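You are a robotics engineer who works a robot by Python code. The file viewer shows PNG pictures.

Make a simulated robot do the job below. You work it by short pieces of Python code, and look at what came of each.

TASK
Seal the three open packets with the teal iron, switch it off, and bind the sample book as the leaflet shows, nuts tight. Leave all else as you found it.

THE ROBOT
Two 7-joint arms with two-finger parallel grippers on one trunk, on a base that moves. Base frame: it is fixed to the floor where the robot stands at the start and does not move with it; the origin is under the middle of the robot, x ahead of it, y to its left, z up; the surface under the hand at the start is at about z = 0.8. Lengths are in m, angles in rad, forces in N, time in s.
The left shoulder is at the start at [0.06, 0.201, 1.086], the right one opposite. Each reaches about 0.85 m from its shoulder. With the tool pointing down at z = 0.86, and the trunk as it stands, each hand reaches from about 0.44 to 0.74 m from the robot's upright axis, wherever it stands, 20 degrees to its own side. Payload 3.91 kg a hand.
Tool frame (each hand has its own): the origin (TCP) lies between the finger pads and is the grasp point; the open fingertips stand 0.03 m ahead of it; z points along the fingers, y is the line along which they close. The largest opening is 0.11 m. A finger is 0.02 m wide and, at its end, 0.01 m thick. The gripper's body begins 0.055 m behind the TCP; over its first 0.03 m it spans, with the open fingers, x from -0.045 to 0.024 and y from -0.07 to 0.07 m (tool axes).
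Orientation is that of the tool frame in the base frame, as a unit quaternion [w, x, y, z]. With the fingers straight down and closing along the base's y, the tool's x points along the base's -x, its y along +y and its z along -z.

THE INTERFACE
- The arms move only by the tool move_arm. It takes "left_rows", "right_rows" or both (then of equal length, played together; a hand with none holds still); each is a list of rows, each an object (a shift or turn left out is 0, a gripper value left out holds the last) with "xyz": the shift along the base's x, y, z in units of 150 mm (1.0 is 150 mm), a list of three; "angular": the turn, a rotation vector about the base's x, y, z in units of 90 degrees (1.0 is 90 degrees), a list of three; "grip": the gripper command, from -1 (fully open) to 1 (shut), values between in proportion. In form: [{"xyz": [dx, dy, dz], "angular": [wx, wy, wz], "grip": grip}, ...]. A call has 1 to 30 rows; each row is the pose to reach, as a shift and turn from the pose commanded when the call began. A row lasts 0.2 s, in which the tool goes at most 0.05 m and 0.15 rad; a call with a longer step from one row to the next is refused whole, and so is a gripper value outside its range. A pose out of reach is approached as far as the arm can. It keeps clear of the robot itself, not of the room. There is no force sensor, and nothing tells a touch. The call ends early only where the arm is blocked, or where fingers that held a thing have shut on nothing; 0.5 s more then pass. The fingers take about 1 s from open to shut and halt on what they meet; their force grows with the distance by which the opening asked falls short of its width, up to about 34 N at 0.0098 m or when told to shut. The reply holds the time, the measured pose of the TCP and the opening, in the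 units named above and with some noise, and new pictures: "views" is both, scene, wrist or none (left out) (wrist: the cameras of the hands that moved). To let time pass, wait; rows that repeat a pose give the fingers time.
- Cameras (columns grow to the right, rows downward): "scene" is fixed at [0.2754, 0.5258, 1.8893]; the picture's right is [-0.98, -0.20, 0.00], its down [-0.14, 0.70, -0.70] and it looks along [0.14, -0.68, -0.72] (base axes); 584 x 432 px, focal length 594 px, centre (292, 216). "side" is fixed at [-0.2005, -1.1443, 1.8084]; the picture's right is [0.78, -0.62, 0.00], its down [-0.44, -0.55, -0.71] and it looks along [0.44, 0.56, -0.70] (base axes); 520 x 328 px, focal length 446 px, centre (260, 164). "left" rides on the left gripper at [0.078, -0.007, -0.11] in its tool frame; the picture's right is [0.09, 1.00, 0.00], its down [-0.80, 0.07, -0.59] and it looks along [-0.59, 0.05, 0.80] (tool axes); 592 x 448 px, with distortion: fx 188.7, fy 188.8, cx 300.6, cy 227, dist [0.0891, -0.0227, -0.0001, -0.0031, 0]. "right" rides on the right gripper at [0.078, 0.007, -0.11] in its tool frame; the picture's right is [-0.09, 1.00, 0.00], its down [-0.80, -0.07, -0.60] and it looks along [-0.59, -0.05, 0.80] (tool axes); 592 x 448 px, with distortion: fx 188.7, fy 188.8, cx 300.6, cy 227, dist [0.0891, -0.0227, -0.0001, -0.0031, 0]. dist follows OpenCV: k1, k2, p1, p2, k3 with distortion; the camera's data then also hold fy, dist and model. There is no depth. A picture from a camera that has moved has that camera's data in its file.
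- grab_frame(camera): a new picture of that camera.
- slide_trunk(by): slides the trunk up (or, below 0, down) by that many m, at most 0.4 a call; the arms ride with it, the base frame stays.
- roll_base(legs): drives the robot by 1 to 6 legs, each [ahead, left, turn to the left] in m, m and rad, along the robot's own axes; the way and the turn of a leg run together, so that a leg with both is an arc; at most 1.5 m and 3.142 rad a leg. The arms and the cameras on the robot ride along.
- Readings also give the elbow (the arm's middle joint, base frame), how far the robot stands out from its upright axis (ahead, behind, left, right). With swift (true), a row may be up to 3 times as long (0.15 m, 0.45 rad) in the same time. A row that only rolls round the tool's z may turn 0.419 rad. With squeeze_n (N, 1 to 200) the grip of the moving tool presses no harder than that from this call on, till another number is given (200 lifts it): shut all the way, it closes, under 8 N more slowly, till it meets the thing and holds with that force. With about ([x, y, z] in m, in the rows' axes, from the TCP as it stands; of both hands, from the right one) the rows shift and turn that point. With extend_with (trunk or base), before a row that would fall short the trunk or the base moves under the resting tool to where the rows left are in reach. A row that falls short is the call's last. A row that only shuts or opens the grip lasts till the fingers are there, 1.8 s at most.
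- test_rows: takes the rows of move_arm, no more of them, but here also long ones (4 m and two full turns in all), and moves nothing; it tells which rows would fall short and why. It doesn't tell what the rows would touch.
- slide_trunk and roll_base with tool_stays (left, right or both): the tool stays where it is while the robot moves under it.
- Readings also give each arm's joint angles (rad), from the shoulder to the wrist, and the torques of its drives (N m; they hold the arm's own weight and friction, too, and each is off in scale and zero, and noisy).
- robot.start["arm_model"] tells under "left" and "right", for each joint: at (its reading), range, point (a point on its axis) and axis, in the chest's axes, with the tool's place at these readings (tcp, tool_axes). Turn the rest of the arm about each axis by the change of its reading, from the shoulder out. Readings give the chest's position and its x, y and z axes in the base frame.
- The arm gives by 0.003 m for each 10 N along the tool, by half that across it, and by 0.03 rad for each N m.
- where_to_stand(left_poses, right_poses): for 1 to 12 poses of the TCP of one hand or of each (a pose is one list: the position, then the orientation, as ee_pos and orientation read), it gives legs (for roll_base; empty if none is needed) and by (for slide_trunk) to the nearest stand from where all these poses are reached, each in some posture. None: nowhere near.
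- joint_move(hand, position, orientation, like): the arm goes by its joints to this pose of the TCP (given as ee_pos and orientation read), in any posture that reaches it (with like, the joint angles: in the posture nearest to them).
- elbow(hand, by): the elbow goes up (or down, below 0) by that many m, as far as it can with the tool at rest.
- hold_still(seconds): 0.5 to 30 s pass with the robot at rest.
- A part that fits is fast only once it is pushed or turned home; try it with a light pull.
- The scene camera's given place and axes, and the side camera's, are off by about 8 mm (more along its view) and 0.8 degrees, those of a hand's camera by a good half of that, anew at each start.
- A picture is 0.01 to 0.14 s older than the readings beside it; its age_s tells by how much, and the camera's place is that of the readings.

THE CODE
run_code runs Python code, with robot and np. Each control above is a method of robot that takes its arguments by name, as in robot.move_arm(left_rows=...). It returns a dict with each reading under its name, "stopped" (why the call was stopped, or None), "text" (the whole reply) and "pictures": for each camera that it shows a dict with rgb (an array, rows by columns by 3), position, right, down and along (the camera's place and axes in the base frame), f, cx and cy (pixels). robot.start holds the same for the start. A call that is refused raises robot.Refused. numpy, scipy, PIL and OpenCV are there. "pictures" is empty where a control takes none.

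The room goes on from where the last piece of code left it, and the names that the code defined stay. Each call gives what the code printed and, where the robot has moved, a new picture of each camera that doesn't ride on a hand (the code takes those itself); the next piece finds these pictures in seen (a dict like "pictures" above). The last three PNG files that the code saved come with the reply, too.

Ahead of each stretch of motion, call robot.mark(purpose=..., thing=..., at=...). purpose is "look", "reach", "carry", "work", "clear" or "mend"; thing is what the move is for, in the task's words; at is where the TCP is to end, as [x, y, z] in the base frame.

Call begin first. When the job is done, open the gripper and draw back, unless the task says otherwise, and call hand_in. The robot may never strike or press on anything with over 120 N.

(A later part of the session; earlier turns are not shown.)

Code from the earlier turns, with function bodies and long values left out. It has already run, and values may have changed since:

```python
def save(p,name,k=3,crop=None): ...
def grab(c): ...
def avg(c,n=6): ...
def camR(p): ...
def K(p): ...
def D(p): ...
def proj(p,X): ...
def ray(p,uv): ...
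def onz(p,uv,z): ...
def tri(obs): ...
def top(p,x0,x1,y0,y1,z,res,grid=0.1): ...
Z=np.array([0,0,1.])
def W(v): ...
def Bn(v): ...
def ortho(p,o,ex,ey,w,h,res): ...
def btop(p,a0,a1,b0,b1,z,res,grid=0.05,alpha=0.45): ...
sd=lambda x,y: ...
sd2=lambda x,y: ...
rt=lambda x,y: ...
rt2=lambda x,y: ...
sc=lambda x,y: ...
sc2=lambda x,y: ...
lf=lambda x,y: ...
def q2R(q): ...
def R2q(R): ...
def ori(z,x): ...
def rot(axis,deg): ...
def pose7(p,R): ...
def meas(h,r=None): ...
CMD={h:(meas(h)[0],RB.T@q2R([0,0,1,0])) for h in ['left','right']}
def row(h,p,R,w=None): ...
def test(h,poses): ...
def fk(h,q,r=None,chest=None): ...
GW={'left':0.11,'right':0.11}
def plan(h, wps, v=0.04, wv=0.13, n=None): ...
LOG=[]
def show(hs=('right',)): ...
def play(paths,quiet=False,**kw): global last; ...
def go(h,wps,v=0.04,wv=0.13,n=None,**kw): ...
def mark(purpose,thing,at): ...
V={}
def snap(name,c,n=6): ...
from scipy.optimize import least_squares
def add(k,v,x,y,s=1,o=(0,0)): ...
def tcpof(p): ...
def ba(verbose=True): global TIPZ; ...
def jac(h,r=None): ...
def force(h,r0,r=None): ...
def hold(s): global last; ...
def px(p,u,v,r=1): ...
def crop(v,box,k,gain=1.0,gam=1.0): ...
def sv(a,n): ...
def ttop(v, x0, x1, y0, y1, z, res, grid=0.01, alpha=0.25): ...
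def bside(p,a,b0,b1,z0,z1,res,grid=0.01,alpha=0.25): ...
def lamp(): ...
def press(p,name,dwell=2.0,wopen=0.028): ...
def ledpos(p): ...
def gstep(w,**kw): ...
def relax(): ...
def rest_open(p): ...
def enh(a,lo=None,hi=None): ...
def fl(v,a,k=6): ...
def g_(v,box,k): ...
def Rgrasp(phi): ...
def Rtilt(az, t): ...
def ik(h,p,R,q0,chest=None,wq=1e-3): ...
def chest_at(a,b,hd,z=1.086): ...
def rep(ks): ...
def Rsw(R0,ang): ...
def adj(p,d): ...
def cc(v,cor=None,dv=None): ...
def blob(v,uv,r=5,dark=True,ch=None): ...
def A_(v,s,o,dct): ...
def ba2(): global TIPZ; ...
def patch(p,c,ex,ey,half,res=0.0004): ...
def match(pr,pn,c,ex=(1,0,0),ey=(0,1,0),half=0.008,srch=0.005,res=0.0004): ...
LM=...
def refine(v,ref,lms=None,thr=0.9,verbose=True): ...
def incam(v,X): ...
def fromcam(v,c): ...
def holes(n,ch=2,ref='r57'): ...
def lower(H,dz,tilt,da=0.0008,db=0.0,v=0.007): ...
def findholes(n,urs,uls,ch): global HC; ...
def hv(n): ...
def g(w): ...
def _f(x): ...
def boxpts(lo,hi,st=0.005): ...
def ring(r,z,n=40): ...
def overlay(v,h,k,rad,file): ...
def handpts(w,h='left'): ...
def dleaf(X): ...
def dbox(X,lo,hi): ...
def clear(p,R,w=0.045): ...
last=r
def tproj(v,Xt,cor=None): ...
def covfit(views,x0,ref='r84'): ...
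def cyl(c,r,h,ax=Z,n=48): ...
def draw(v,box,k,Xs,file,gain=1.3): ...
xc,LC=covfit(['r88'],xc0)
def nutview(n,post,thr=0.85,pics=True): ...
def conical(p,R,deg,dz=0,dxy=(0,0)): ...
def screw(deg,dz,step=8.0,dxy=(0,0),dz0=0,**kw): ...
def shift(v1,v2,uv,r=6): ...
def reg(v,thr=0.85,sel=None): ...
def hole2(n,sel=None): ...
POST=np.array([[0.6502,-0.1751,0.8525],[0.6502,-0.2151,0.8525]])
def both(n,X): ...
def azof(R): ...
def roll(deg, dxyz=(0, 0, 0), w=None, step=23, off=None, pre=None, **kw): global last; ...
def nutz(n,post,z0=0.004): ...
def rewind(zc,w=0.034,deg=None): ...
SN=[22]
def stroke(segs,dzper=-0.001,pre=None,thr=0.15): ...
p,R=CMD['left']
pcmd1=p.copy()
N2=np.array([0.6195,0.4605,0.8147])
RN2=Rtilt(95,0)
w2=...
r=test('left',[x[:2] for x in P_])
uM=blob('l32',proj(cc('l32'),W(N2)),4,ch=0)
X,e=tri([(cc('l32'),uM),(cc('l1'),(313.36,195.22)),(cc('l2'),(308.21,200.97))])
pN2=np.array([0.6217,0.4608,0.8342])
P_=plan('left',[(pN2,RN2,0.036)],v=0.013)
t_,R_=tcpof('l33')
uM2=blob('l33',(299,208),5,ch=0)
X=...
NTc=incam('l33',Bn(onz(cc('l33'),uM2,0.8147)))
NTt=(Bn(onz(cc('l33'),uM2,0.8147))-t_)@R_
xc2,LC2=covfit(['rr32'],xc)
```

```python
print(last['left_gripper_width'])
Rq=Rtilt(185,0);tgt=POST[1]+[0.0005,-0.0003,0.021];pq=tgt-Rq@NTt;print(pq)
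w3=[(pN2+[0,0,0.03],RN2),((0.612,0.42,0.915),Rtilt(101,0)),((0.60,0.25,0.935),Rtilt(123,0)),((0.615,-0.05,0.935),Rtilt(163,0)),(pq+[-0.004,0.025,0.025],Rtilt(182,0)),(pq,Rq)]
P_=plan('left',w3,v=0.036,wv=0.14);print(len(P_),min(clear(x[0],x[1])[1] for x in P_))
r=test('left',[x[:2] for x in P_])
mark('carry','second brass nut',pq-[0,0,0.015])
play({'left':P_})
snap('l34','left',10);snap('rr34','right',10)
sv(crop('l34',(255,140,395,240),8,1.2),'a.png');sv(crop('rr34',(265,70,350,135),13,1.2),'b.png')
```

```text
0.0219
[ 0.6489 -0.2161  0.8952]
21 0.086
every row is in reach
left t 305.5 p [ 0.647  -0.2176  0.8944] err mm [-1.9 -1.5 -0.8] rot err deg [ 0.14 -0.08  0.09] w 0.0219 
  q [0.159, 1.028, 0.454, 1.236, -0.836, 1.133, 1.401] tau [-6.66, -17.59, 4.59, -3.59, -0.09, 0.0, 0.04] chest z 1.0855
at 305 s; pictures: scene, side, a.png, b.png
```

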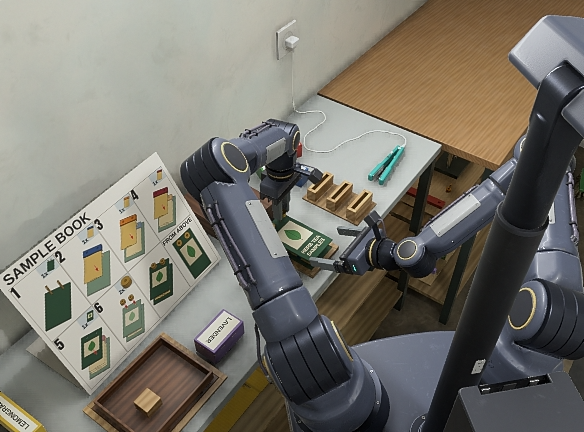

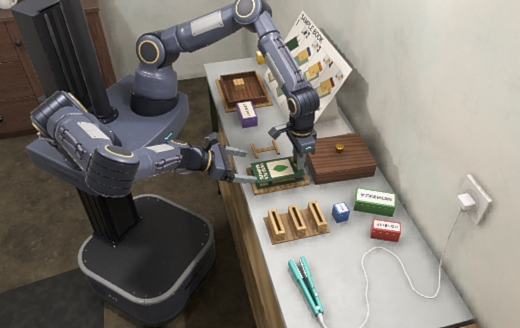

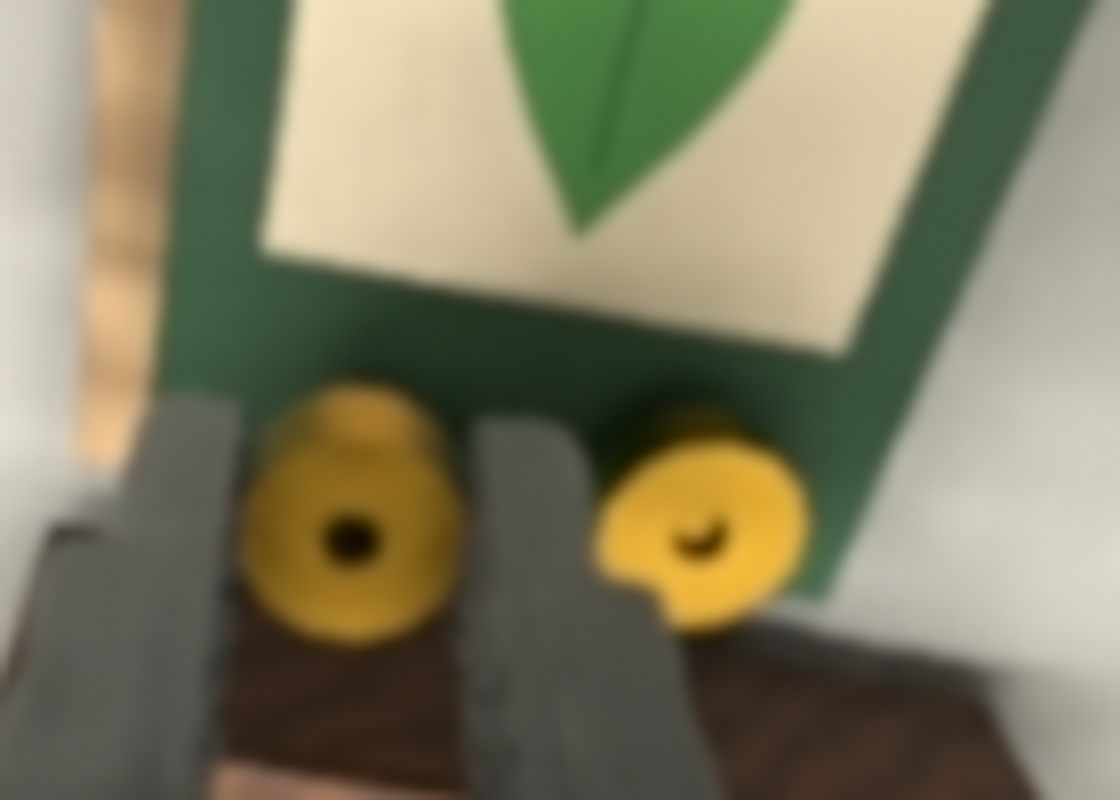

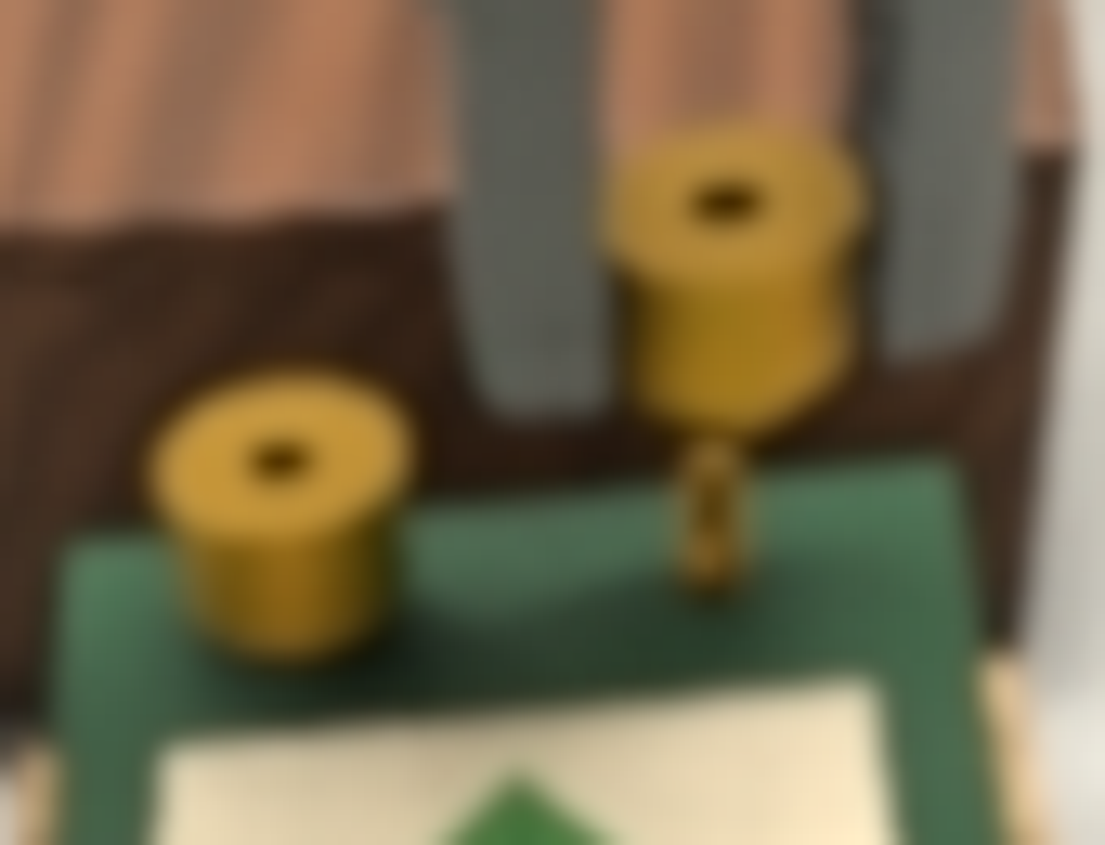

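```python
from scipy.ndimage import map_coordinates
def facecentre(v,X,r0=0.011,skip=None):
    # centre of a nut's top face from its outline, in the plane z=X[2]
    a_=(np.asarray(V[v]['rgb'],float)[...,0]/255)**2.2-(np.asarray(V[v]['rgb'],float)[...,2]/255)**2.2;X=np.array(X,float)
    for it in range(4):
        th_=np.radians(np.arange(0,360,6));rs=np.linspace(r0-0.003,r0+0.003,61);D_=np.stack([np.cos(th_),np.sin(th_),0*th_],1)
        U_=proj(cc(v),W(X+D_[:,None]*rs[None,:,None]));I_=map_coordinates(a_,[U_[...,1]-0.5,U_[...,0]-0.5],order=3);G_=-np.gradient(I_,axis=1);re=rs[G_.argmax(1)]
        s_=least_squares(lambda x:(x[0]*D_[:,0]+x[1]*D_[:,1]+x[2]-re)/0.0003,[0,0,r0],loss='cauchy');X[:2]+=s_.x[:2]
    return X,s_.x[2]
def two(n,pics=True):
    for v_ in ('l'+n,'rr'+n): refine(v_,'rr32',LC2,thr=0.85)
    ur1=blob('rr'+n,(286.8,105.6),3.2,ch=0)
    F1,r1=facecentre('l'+n,POST[0]+[0,0,0.0025]);ul1=proj(cc('l'+n),W(F1))
    X1,e1=tri([(cc('l'+n),ul1),(cc('rr'+n),ur1)]);X1=Bn(X1)
    N0=fromcam('l'+n,NTc);ul=blob('l'+n,proj(cc('l'+n),W(N0)),5,ch=0);ur=blob('rr'+n,proj(cc('rr'+n),W(N0)),3.2,ch=0)
    X2,e2=tri([(cc('l'+n),ul),(cc('rr'+n),ur)]);X2=Bn(X2)
    print('nut1',np.round((X1-POST[0])*1000,2),e1,'r',round(r1,4),'| at z+2.5:',np.round((F1-POST[0])*1000,2));print('nut2 tri',np.round((X2-POST[1])*1000,2),e2,'rigid',np.round((N0-POST[1])*1000,2),'px',ul,ur)
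    if pics:
        Xs=[cyl(X2,0.011,0.012),cyl(X1,0.011,0.012),cyl(np.array([X1[0],X1[1]-0.04,0.8525]),0.003,0.011,n=20)]
        draw('l'+n,(270,175,370,230),11,Xs,'a.png',1.2);draw('rr'+n,(270,75,345,130),15,Xs,'b.png',1.3)
    return X1,X2,N0
X1,X2,N0=two('34')
for v_ in ('rr32','rr34'):
    u_=blob(v_,proj(cc(v_),W(POST[1]-[0,0,0.005])),5,dark=False,ch=0);s_=least_squares(lambda x:proj(cc(v_),W(POST[1]+[0,x[0],x[1]]))-u_,[0,0]);print('post- b,z',s_.x*1000)
```

```text
l34 n 6 d [ 0.7 -0.1 -1.6] [-0.01 -0.03  0.05] res px 0.29
rr34 n 6 d [ 0.6 -0.5 -0. ] [-0.03 -0.    0.03] res px 0.07
nut1 [ 2.07 -0.53  1.76] [array([-0.1, -0. ]), array([-0., -0.])] r 0.0113 | at z+2.5: [ 1.7  -0.74  2.5 ]
nut2 tri [-1.15 -1.71 19.95] [array([0.1, 0. ]), array([0.1, 0. ])] rigid [-1.9  -2.03 21.24] px [299.0238 207.5701] [320.9199  85.7051]
post- b,z [-1.1414 -4.4327]
post- b,z [-0.7127 -4.3085]
at 305 s; pictures: a.png, b.png
```

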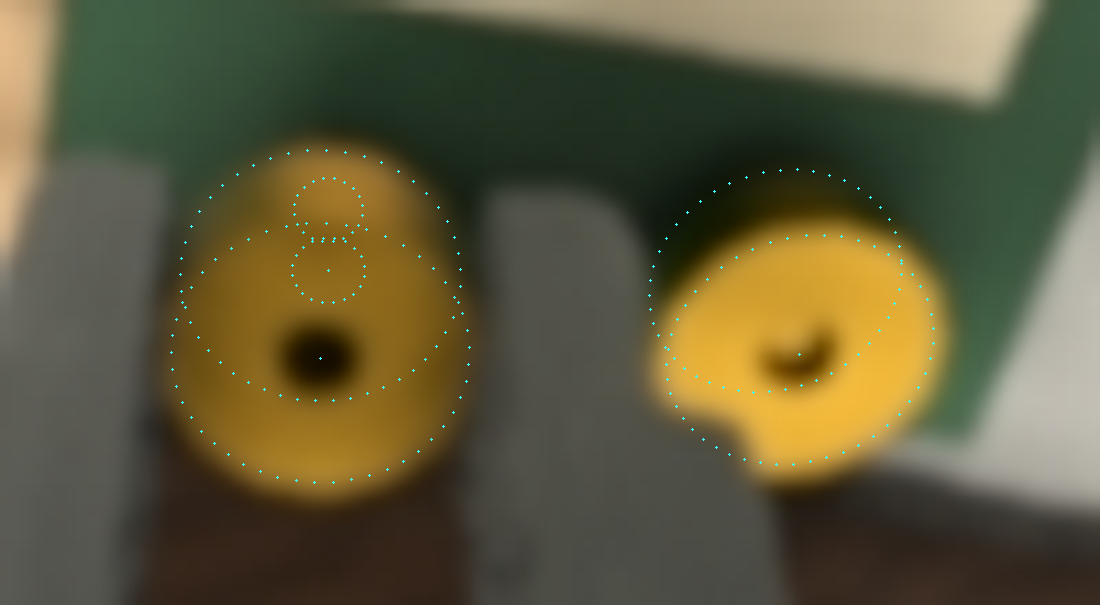

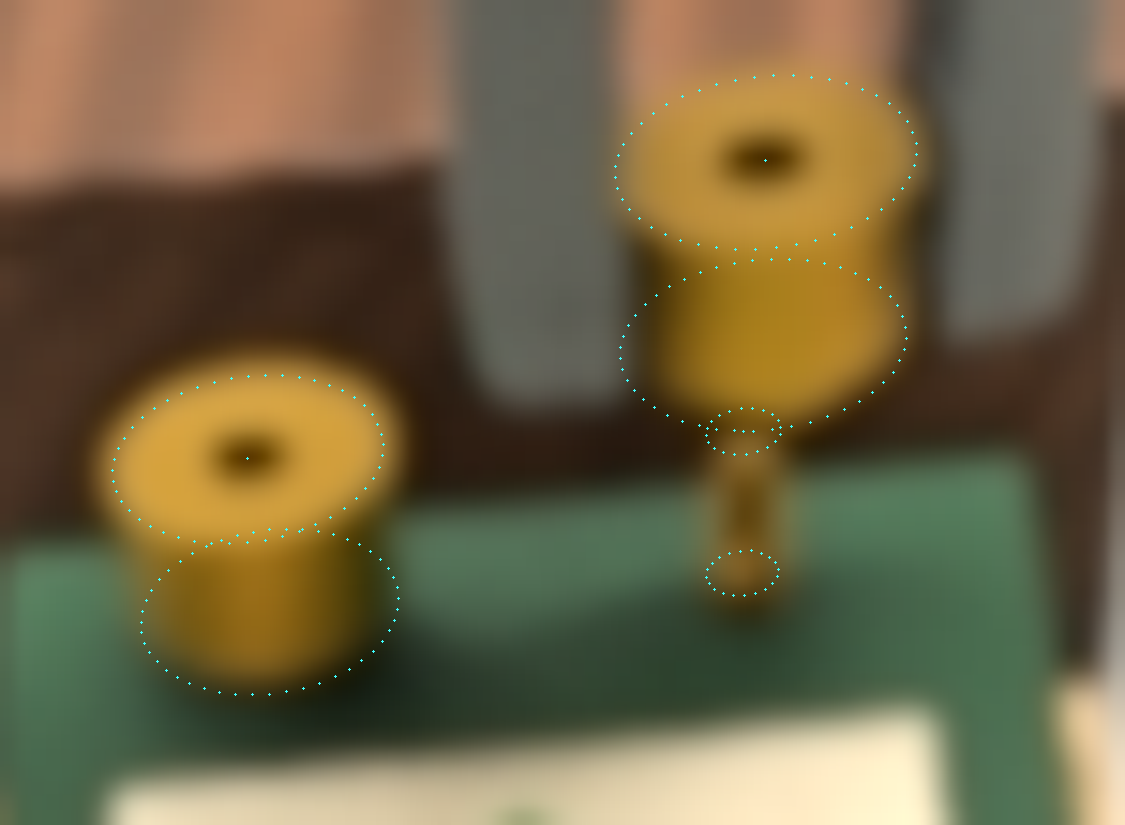

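```python
p,R=CMD['left']
go('left',[(p+[0.003,0.001,-0.0052],R)],v=0.003)
free=last
snap('l35','left',10);snap('rr35','right',10)
X1,X2,N0=two('35');print('offset',np.round((X2-X1+[0,0.04,0])*1000,2))
```

```text
left t 306.4 p [ 0.6503 -0.2156  0.8906] err mm [-1.5 -0.4  0.6] rot err deg [ 0.    0.   -0.03] w 0.0219 
  q [0.164, 1.037, 0.45, 1.23, -0.836, 1.127, 1.393] tau [-6.9, -17.5, 4.61, -3.55, -0.03, -0.1, 0.01] chest z 1.0854
l35 n 6 d [ 0.2 -0.1 -1.1] [-0.01 -0.01  0.03] res px 0.24
rr35 n 6 d [ 0.4 -0.5  0.1] [-0.04  0.    0.02] res px 0.05
nut1 [ 1.87 -0.54  1.83] [array([-0.1, -0. ]), array([-0.1, -0. ])] r 0.0113 | at z+2.5: [ 1.54 -0.72  2.5 ]
nut2 tri [ 1.68 -0.56 16.05] [array([0.2, 0.1]), array([0.1, 0. ])] rigid [ 1.2  -0.89 16.83] px [299.0123 207.571 ] [319.7758  88.4765]
offset [-0.19 -0.02 14.22]
at 306 s; pictures: scene, side, a.png, b.png
```

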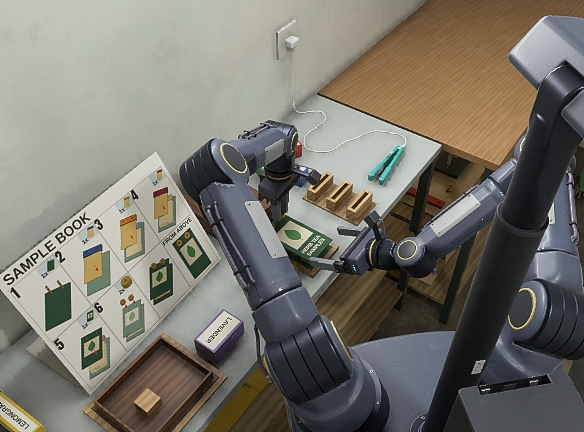

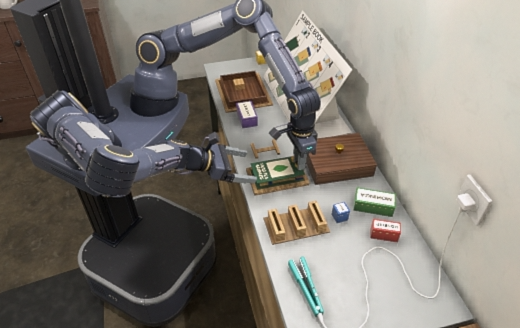

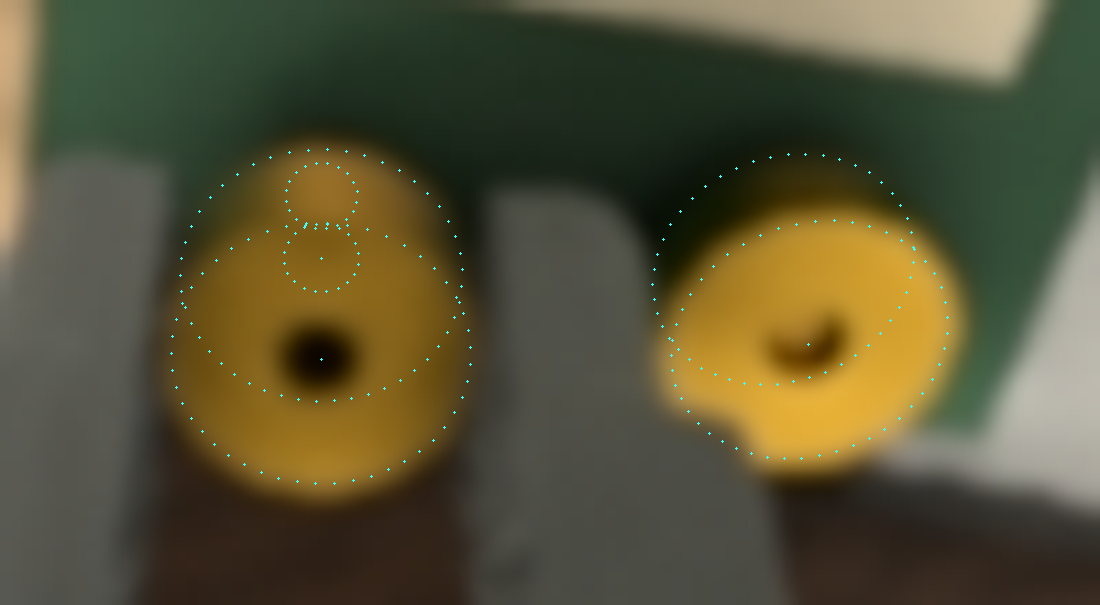

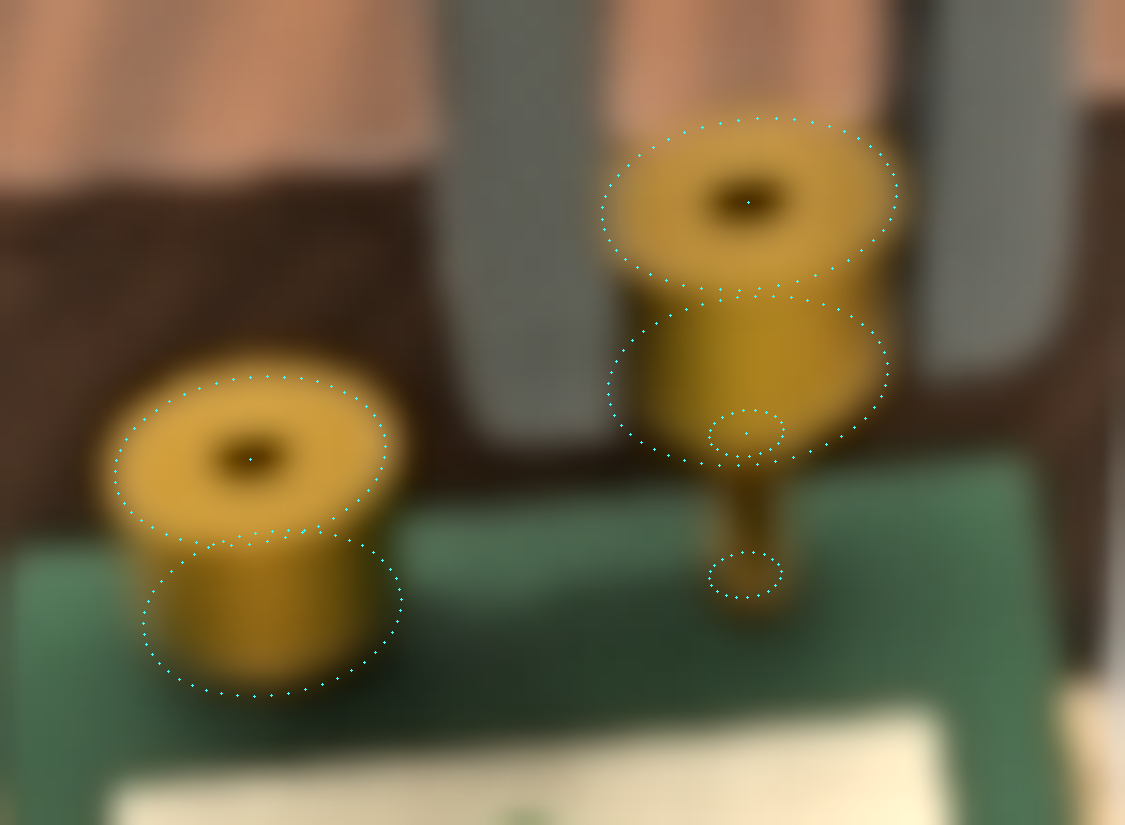

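```python
p,R=CMD['left']
play({'left':[(p+[0,0,-0.002],R,0),(p+[0,0,-0.004],R,0),(p+[0,0,-0.0065],R,0)]})
print(force('left',free))
snap('l36','left',8);snap('rr36','right',8)
X1,X2,N0=two('36');print('offset',np.round((X2-X1+[0,0.04,0])*1000,2))
```

```text
left t 307.4 p [ 0.6511 -0.2163  0.8848] err mm [-0.8 -1.2  1.3] rot err deg [ 0.    0.   -0.03] w 0.0219 
  q [0.166, 1.045, 0.445, 1.23, -0.84, 1.115, 1.395] tau [-6.79, -16.88, 4.17, -3.84, -0.04, 0.01, -0.03] chest z 1.0855
[ 0.8 -0.7 -1.5]
l36 n 6 d [-1.1 -0.4 -1. ] [-0.   -0.    0.16] res px 0.28
rr36 n 6 d [ 0.4 -0.6 -0. ] [-0.04 -0.    0.04] res px 0.07
nut1 [ 1.76 -0.54  1.89] [array([-0., -0.]), array([-0., -0.])] r 0.0113 | at z+2.5: [ 1.43 -0.76  2.5 ]
nut2 tri [ 1.63 -0.47 10.62] [array([0.1, 0.1]), array([0.1, 0. ])] rigid [ 1.32 -0.76 11.16] px [299.04   207.5704] [319.7813  94.0855]
offset [-0.12  0.07  8.73]
at 307 s; pictures: scene, side, a.png, b.png
```

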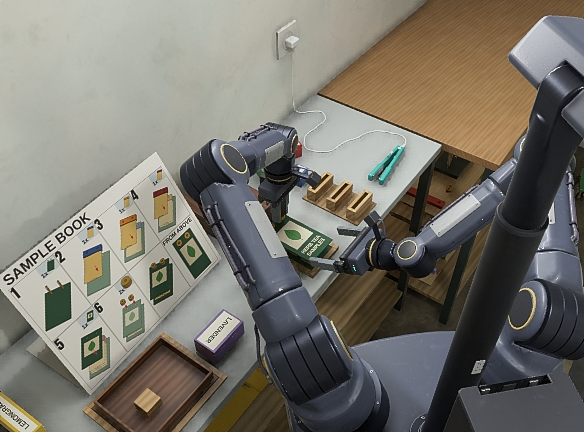

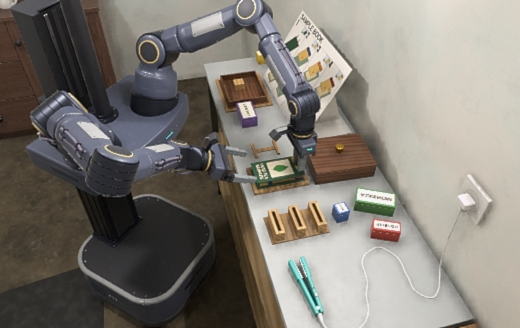

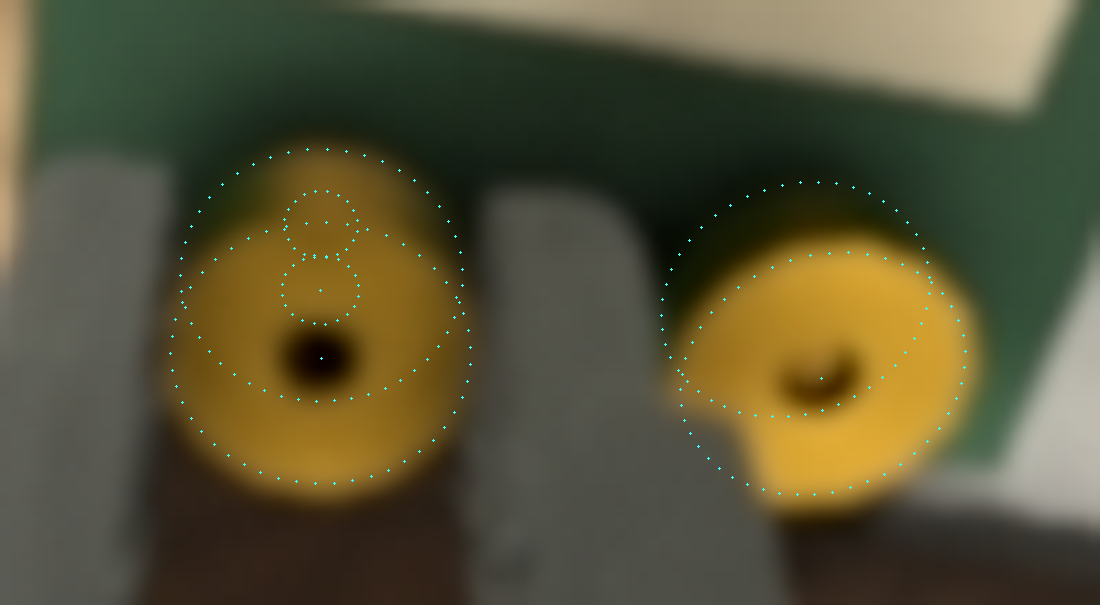

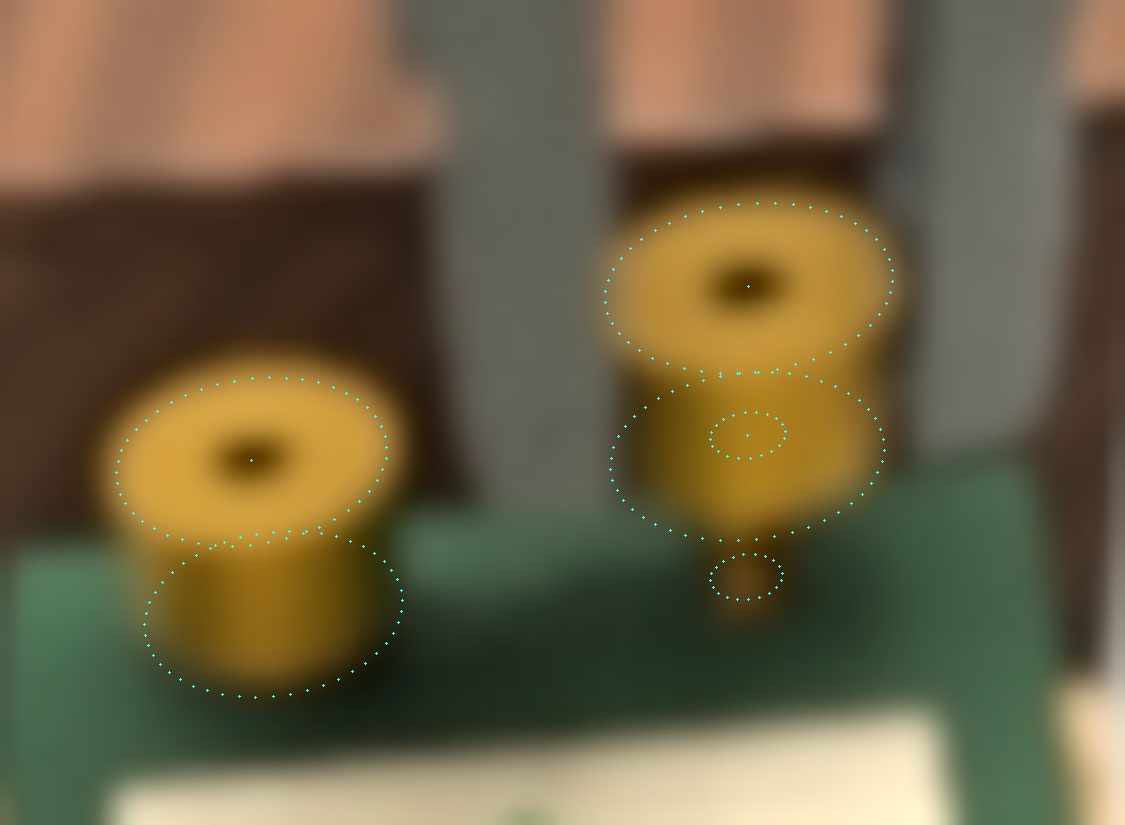

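```python
p,R=CMD['left']
play({'left':[(p+[0,0,-0.0025],R,0),(p+[0,0,-0.005],R,0),(p+[0,0,-0.0066],R,0)]})
print(force('left',free))
snap('l37','left',8);snap('rr37','right',8)
X1,X2,N0=two('37',pics=False);print('offset',np.round((X2-X1+[0,0.04,0])*1000,2))
nutz('37',POST[0],0.0025);nutz('37',POST[1],0.006)
```

```text
left t 308.1 p [ 0.6499 -0.2168  0.88  ] err mm [-1.9 -1.7  3.1] rot err deg [-0.14  0.08 -0.03] w 0.0219 
  q [0.168, 1.054, 0.44, 1.23, -0.843, 1.103, 1.395] tau [-6.0, -16.0, 3.55, -2.37, 0.04, 0.21, 0.04] chest z 1.0856
[-0.9  1.9 -2.7]
l37 n 6 d [ 0.2 -0.6 -1.5] [-0.03  0.03 -0.02] res px 0.28
rr37 n 6 d [ 0.5 -0.4 -0.1] [-0.07 -0.02 -0.03] res px 0.06
nut1 [ 1.82 -0.33  1.94] [array([-0.1, -0.1]), array([-0.1, -0. ])] r 0.0113 | at z+2.5: [ 1.55 -0.44  2.5 ]
nut2 tri [ 2.13 -0.86  4.78] [array([0.2, 0.1]), array([0.2, 0. ])] rigid [ 1.25 -1.27  6.04] px [299.0131 207.6994] [319.7315  99.4202]
offset [ 0.31 -0.53  2.84]
rr37 [286.4579 105.7164] b,z mm [-0.27  2.72]
rr37 [319.7313  99.4202] b,z mm [-0.07  5.89]
at 308 s; pictures: scene, side
```

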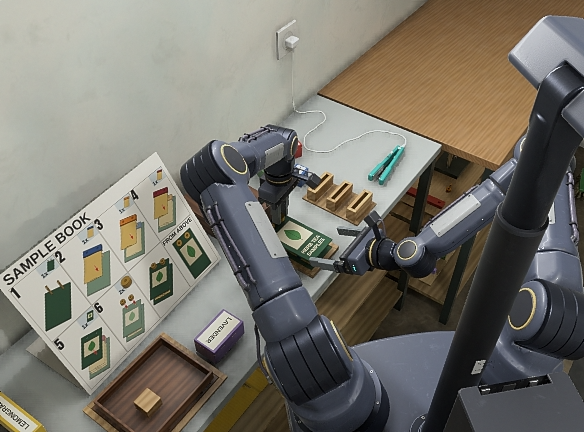

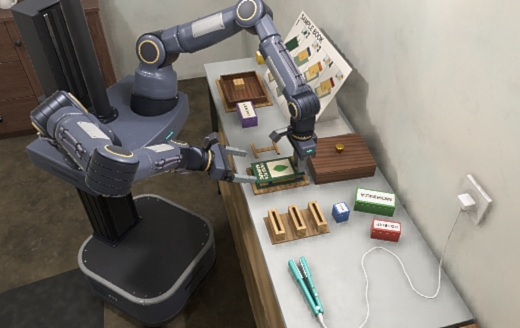

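```python
mark('work','second brass nut',CMD['left'][0]-[0,0,0.003])
OFF=(-0.0022,0,0)
try: roll(-175,(0,0,-0.0005),step=17,off=OFF);stp=17
except robot.Refused as e_: print(e_);roll(-175,(0,0,-0.0005),step=8.4,off=OFF);stp=8.4
snap('l38','left',8);snap('rr38','right',8)
nutz('38',POST[0],0.0025);nutz('38',POST[1],0.0055)
sv(crop('rr38',(265,80,350,135),13,1.2),'a.png');sv(crop('l38',(205,150,375,250),7,1.2),'b.png');print(last['left joints allow a turn about the tool\'s z of'])
```

```text
left t 310.7 p [ 0.6529 -0.2158  0.879 ] err mm [-3.3 -1.3  2.6] rot err deg [0.05 0.62 0.06] w 0.0219 
  q [0.356, 1.182, 0.84, 1.216, -1.182, 1.302, -1.548] tau [-5.36, -17.06, 4.51, -2.76, -0.84, -0.09, -0.03] chest z 1.0852
rr38 [286.0471 105.0461] b,z mm [0.23 3.32]
rr38 [319.2074  99.1102] b,z mm [0.64 6.11]
[1.396, -5.585]
at 311 s; pictures: scene, side, a.png, b.png
```

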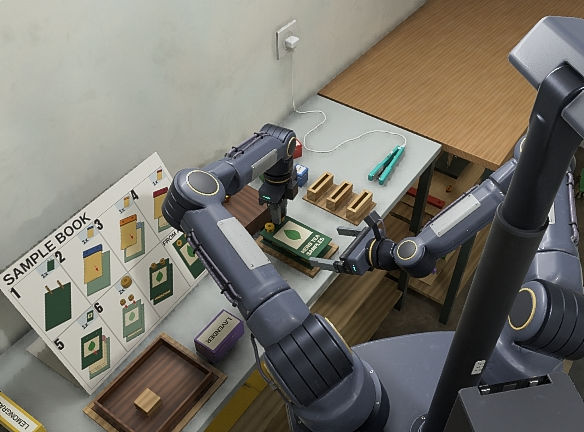

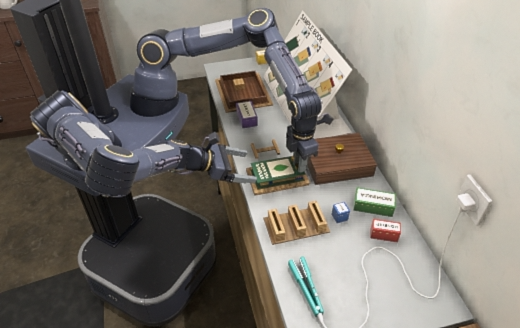

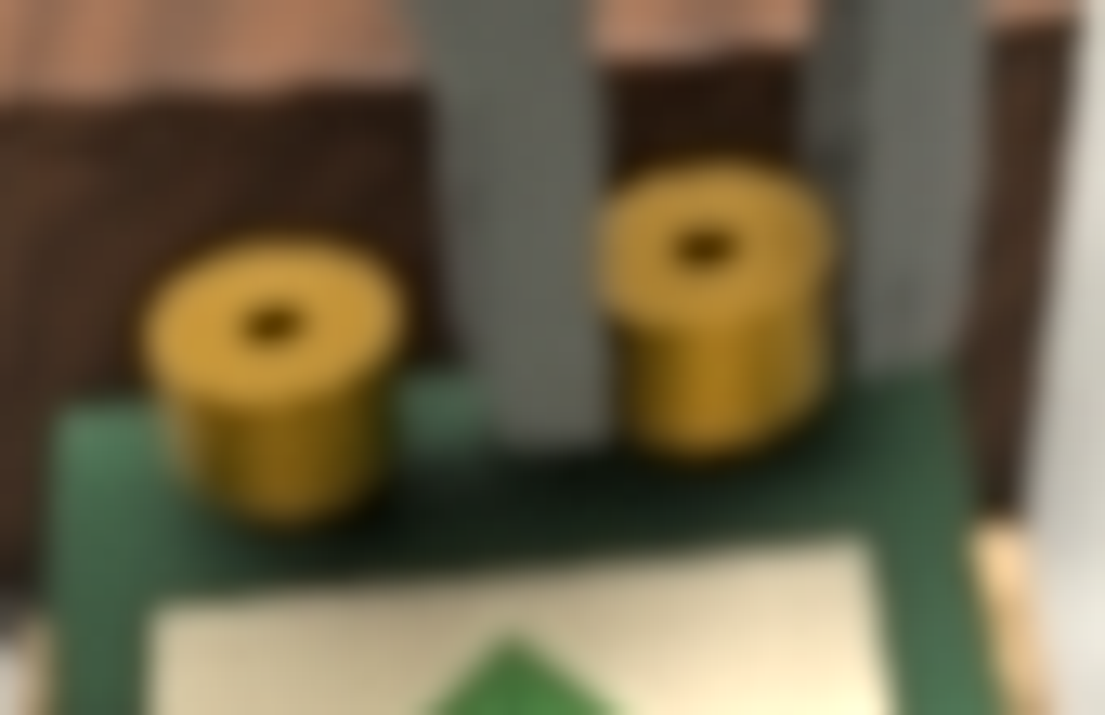

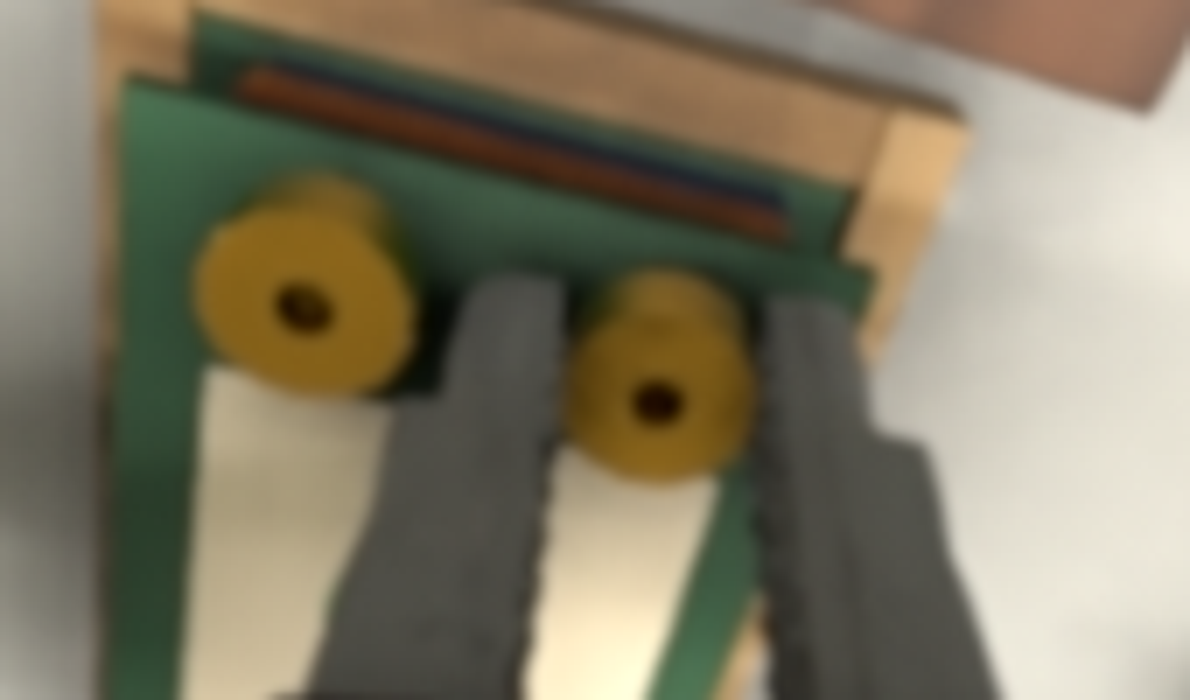

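```python
roll(-77,(-0.002,-0.0002,-0.0001),step=16,off=OFF)
def rewind2(target,deg=327,w=0.034,lift=0.012):
    global last
    p,R=CMD['left'];tg=np.array(target);up=tg+[0,0,lift]-p;n_=int(np.ceil(deg/23));f_=lambda v:[float(x) for x in W(v)/0.15]
    rows=[{'grip':g(w)},{'xyz':f_(up),'grip':g(w)}]+[{'xyz':f_(up),'angular':[0,0,deg*i/n_/90]} for i in range(1,n_+1)]
    rows+=[{'xyz':f_(tg-p),'angular':[0,0,deg/90]},{'xyz':f_(tg-p),'angular':[0,0,deg/90],'grip':1.0}]
    r=robot.move_arm(left_rows=rows);last=r;LOG.append(r);CMD['left']=(tg,rot(Z,deg)@R);GW['left']=0.0
    if r['stopped']: print('STOPPED',r['stopped'],r['text'])
    show(['left']);return r
r=rewind2((0.6513,-0.215,0.8768))
snap('l39','left',6);print('hole px',blob('l39',(299,208),5,ch=0))
SN[0]=39
if not r['stopped']:
    tight=stroke([250,77],pre=-0.001)
    nutz('40',POST[0],0.0025);nutz('40',POST[1],0.0045)
    sv(crop('rr40',(265,80,350,135),13,1.2),'a.png')
```

```text
left t 312.3 p [ 0.6518 -0.2171  0.8785] err mm [-1.1  0.   2.2] rot err deg [ 0.15  0.06 -0.18] w 0.0219 
  q [0.387, 1.225, 0.932, 1.22, -1.276, 1.358, -2.864] tau [-6.98, -15.91, 5.42, -1.56, 0.09, -0.1, 0.0] chest z 1.0851
left t 317.2 p [ 0.6498 -0.2148  0.8779] err mm [-1.5  0.2  1.1] rot err deg [ 0.09 -0.07  0.15] w 0.0204 
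  q [0.033, 1.014, 0.188, 1.237, -0.616, 1.016, 2.597] tau [-7.43, -16.1, 3.67, -2.44, 0.42, 0.56, 0.0] chest z 1.085
hole px [299.0868 205.9082]
left t 320.6 p [ 0.649  -0.2157  0.8773] err mm [-2.3 -0.7  2.2] rot err deg [-0.07  0.22  0.06] w 0.0204 
  q [0.351, 1.18, 0.831, 1.23, -1.187, 1.29, -1.531] tau [-6.07, -15.71, 5.13, -2.09, -0.31, -0.27, -0.02] chest z 1.0876
   view 40 az 10 tau7 -0.02 -0.02 cover shift (-0.25, -0.75) tcp z 0.8781
left t 322.0 p [ 0.6501 -0.2159  0.8779] err mm [-1.2 -0.9  3. ] rot err deg [ 0.23  0.28 -0.01] w 0.0204 
  q [0.391, 1.232, 0.941, 1.225, -1.286, 1.361, -2.855] tau [-6.92, -14.89, 6.05, -1.19, 0.09, -0.53, -0.01] chest z 1.0874
   view 41 az -67 tau7 -0.01 -0.01 cover shift (0.0, -0.5) tcp z 0.878
rr40 [286.2124 105.9645] b,z mm [0.18 2.39]
rr40 [319.5981 100.9689] b,z mm [0.17 4.2 ]
at 322 s; pictures: scene, side, a.png
```

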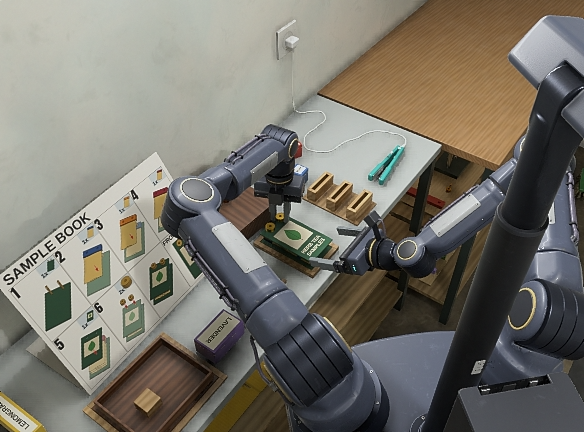

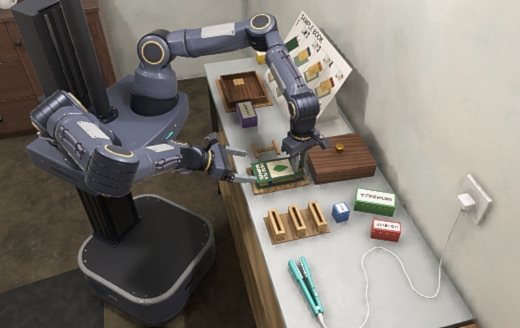

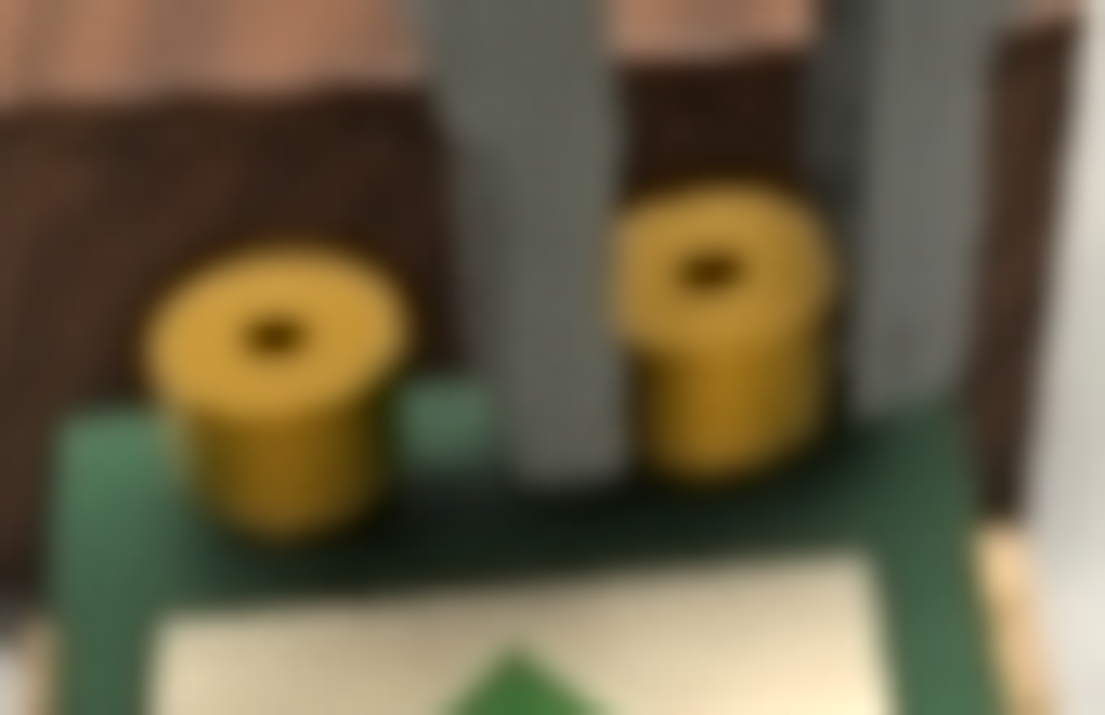

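```python
r=rewind2((0.6513,-0.2153,0.8752))
if not r['stopped']:
    tight=stroke([250,77],pre=-0.0007)
    nutz('42',POST[0],0.0025);nutz('42',POST[1],0.0035)
    sv(crop('rr42',(265,80,350,135),13,1.2),'a.png')
```

```text
left t 327.2 p [ 0.6505 -0.2162  0.8763] err mm [-0.8 -0.9  1.1] rot err deg [0.3  0.2  0.15] w 0.0212 
  q [0.049, 1.028, 0.213, 1.227, -0.637, 1.023, 2.604] tau [-8.2, -16.55, 4.23, -3.24, 0.37, 0.11, 0.01] chest z 1.0876
left t 330.9 p [ 0.652  -0.2166  0.8755] err mm [ 0.7 -1.3  1.7] rot err deg [-0.14  0.08 -0.28] w 0.0203 
  q [0.349, 1.178, 0.82, 1.229, -1.185, 1.283, -1.539] tau [-8.34, -15.57, 5.96, -1.47, 0.34, -0.27, -0.01] chest z 1.0863
   view 42 az 10 tau7 -0.01 -0.01 cover shift (-0.125, -0.625) tcp z 0.8756
left t 332.3 p [ 0.6515 -0.2167  0.8754] err mm [ 0.2 -1.4  1.8] rot err deg [-0.15 -0.06  0.07] w 0.0203 
  q [0.389, 1.222, 0.923, 1.234, -1.278, 1.342, -2.855] tau [-7.1, -17.15, 6.12, -0.48, 0.34, 0.42, -0.06] chest z 1.0859
   view 43 az -67 tau7 -0.06 -0.06 cover shift (-0.375, -0.75) tcp z 0.8768
rr42 [286.4991 105.8898] b,z mm [-0.31  2.58]
rr42 [319.7467 101.7028] b,z mm [-0.13  3.48]
at 332 s; pictures: scene, side, a.png
```

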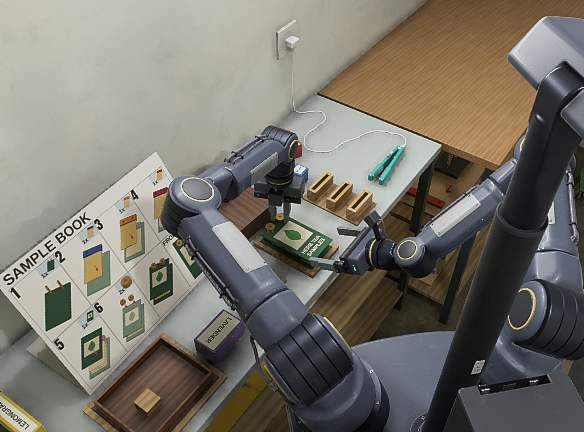

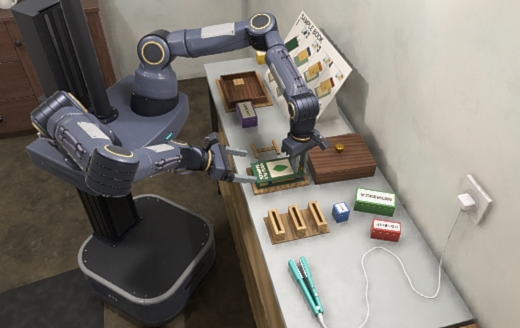

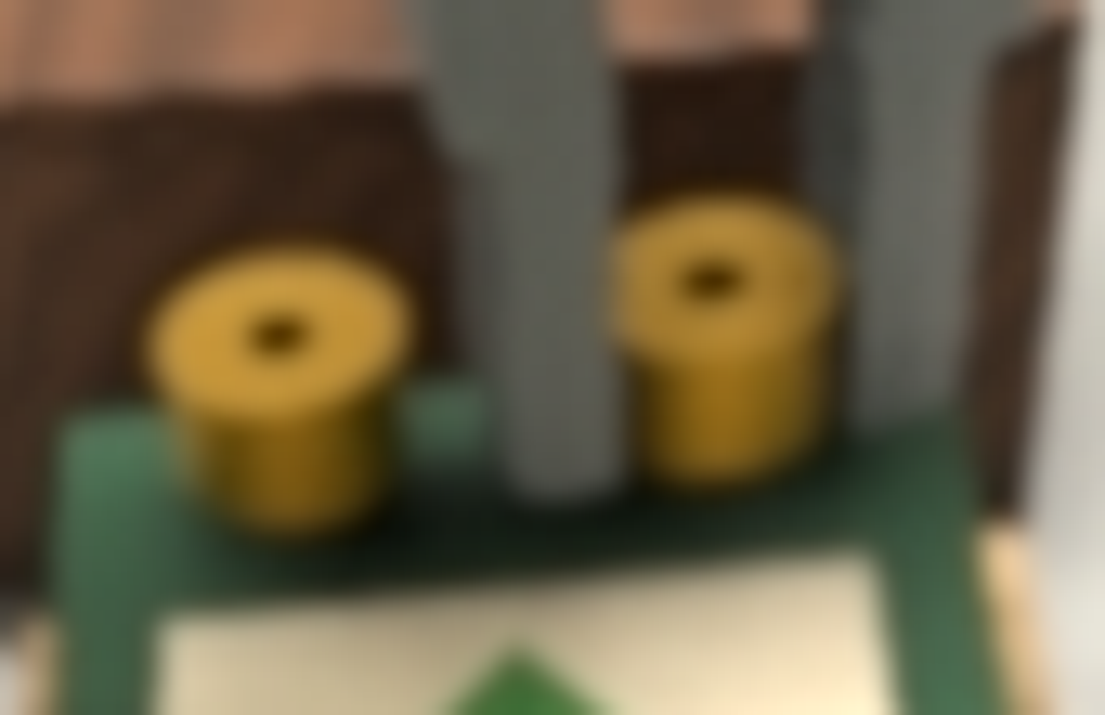

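```python
r=rewind2((0.6513,-0.2152,0.8738))
if not r['stopped']:
    tight=stroke([250],pre=-0.0007)
    nutz('44',POST[0],0.0025);nutz('44',POST[1],0.0027)
    sv(crop('rr44',(265,80,350,135),13,1.2),'a.png')
```

```text
left t 337.2 p [ 0.6512 -0.2177  0.8743] err mm [-0.1 -2.5  0.5] rot err deg [0.23 0.11 0.15] w 0.0216 
  q [0.033, 1.028, 0.188, 1.222, -0.616, 1.021, 2.597] tau [-7.25, -17.17, 3.58, -3.93, 0.11, 0.09, -0.06] chest z 1.0859
left t 340.7 p [ 0.6506 -0.217   0.8744] err mm [-0.7 -1.8  2. ] rot err deg [-0.25  0.04  0.42] w 0.0216 
  q [0.354, 1.185, 0.829, 1.232, -1.194, 1.283, -1.525] tau [-6.35, -16.05, 5.37, -0.73, 0.14, 0.5, -0.28] chest z 1.087
   view 44 az 10 tau7 -0.28 -0.28 cover shift (-0.5, -0.75) tcp z 0.8754
rr44 [286.6891 105.6983] b,z mm [-0.85  2.65]
rr44 [319.9982 102.1225] b,z mm [-0.74  2.87]
at 341 s; pictures: scene, side, a.png
```

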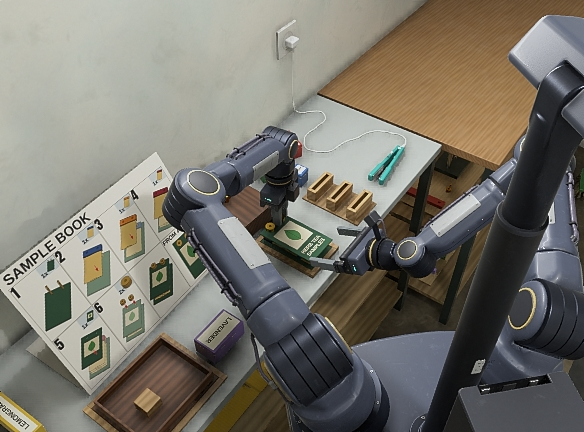

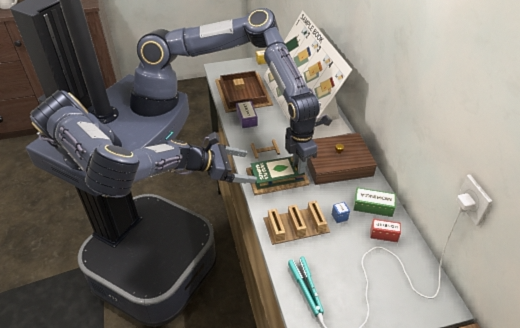

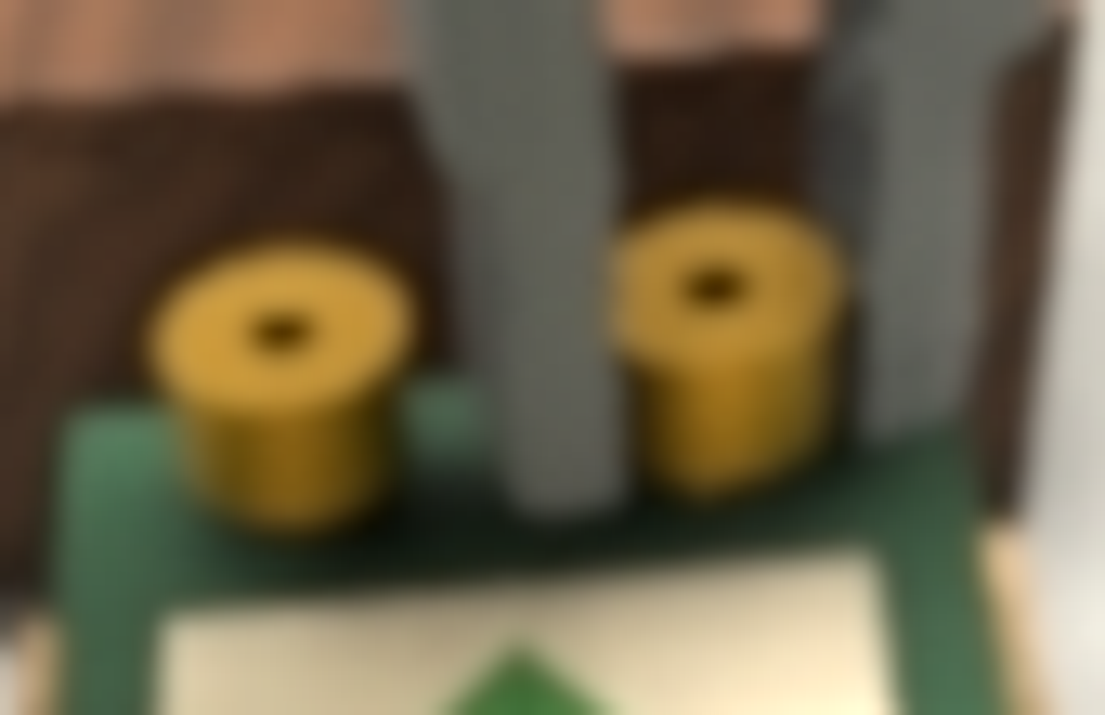

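```python
tight=stroke([77],dzper=0)
print(last['left_gripper_width'])
```

```text
left t 342.1 p [ 0.6501 -0.2146  0.8749] err mm [-1.2  0.6  2.5] rot err deg [0.15 0.06 0.07] w 0.0204 
  q [0.391, 1.229, 0.929, 1.23, -1.281, 1.353, -2.852] tau [-7.1, -17.65, 6.69, -1.0, -0.02, -0.11, -0.19] chest z 1.0855
   view 45 az -67 tau7 -0.19 -0.19 cover shift (-0.25, -0.625) tcp z 0.8749
0.0204
at 342 s; pictures: scene, side
```

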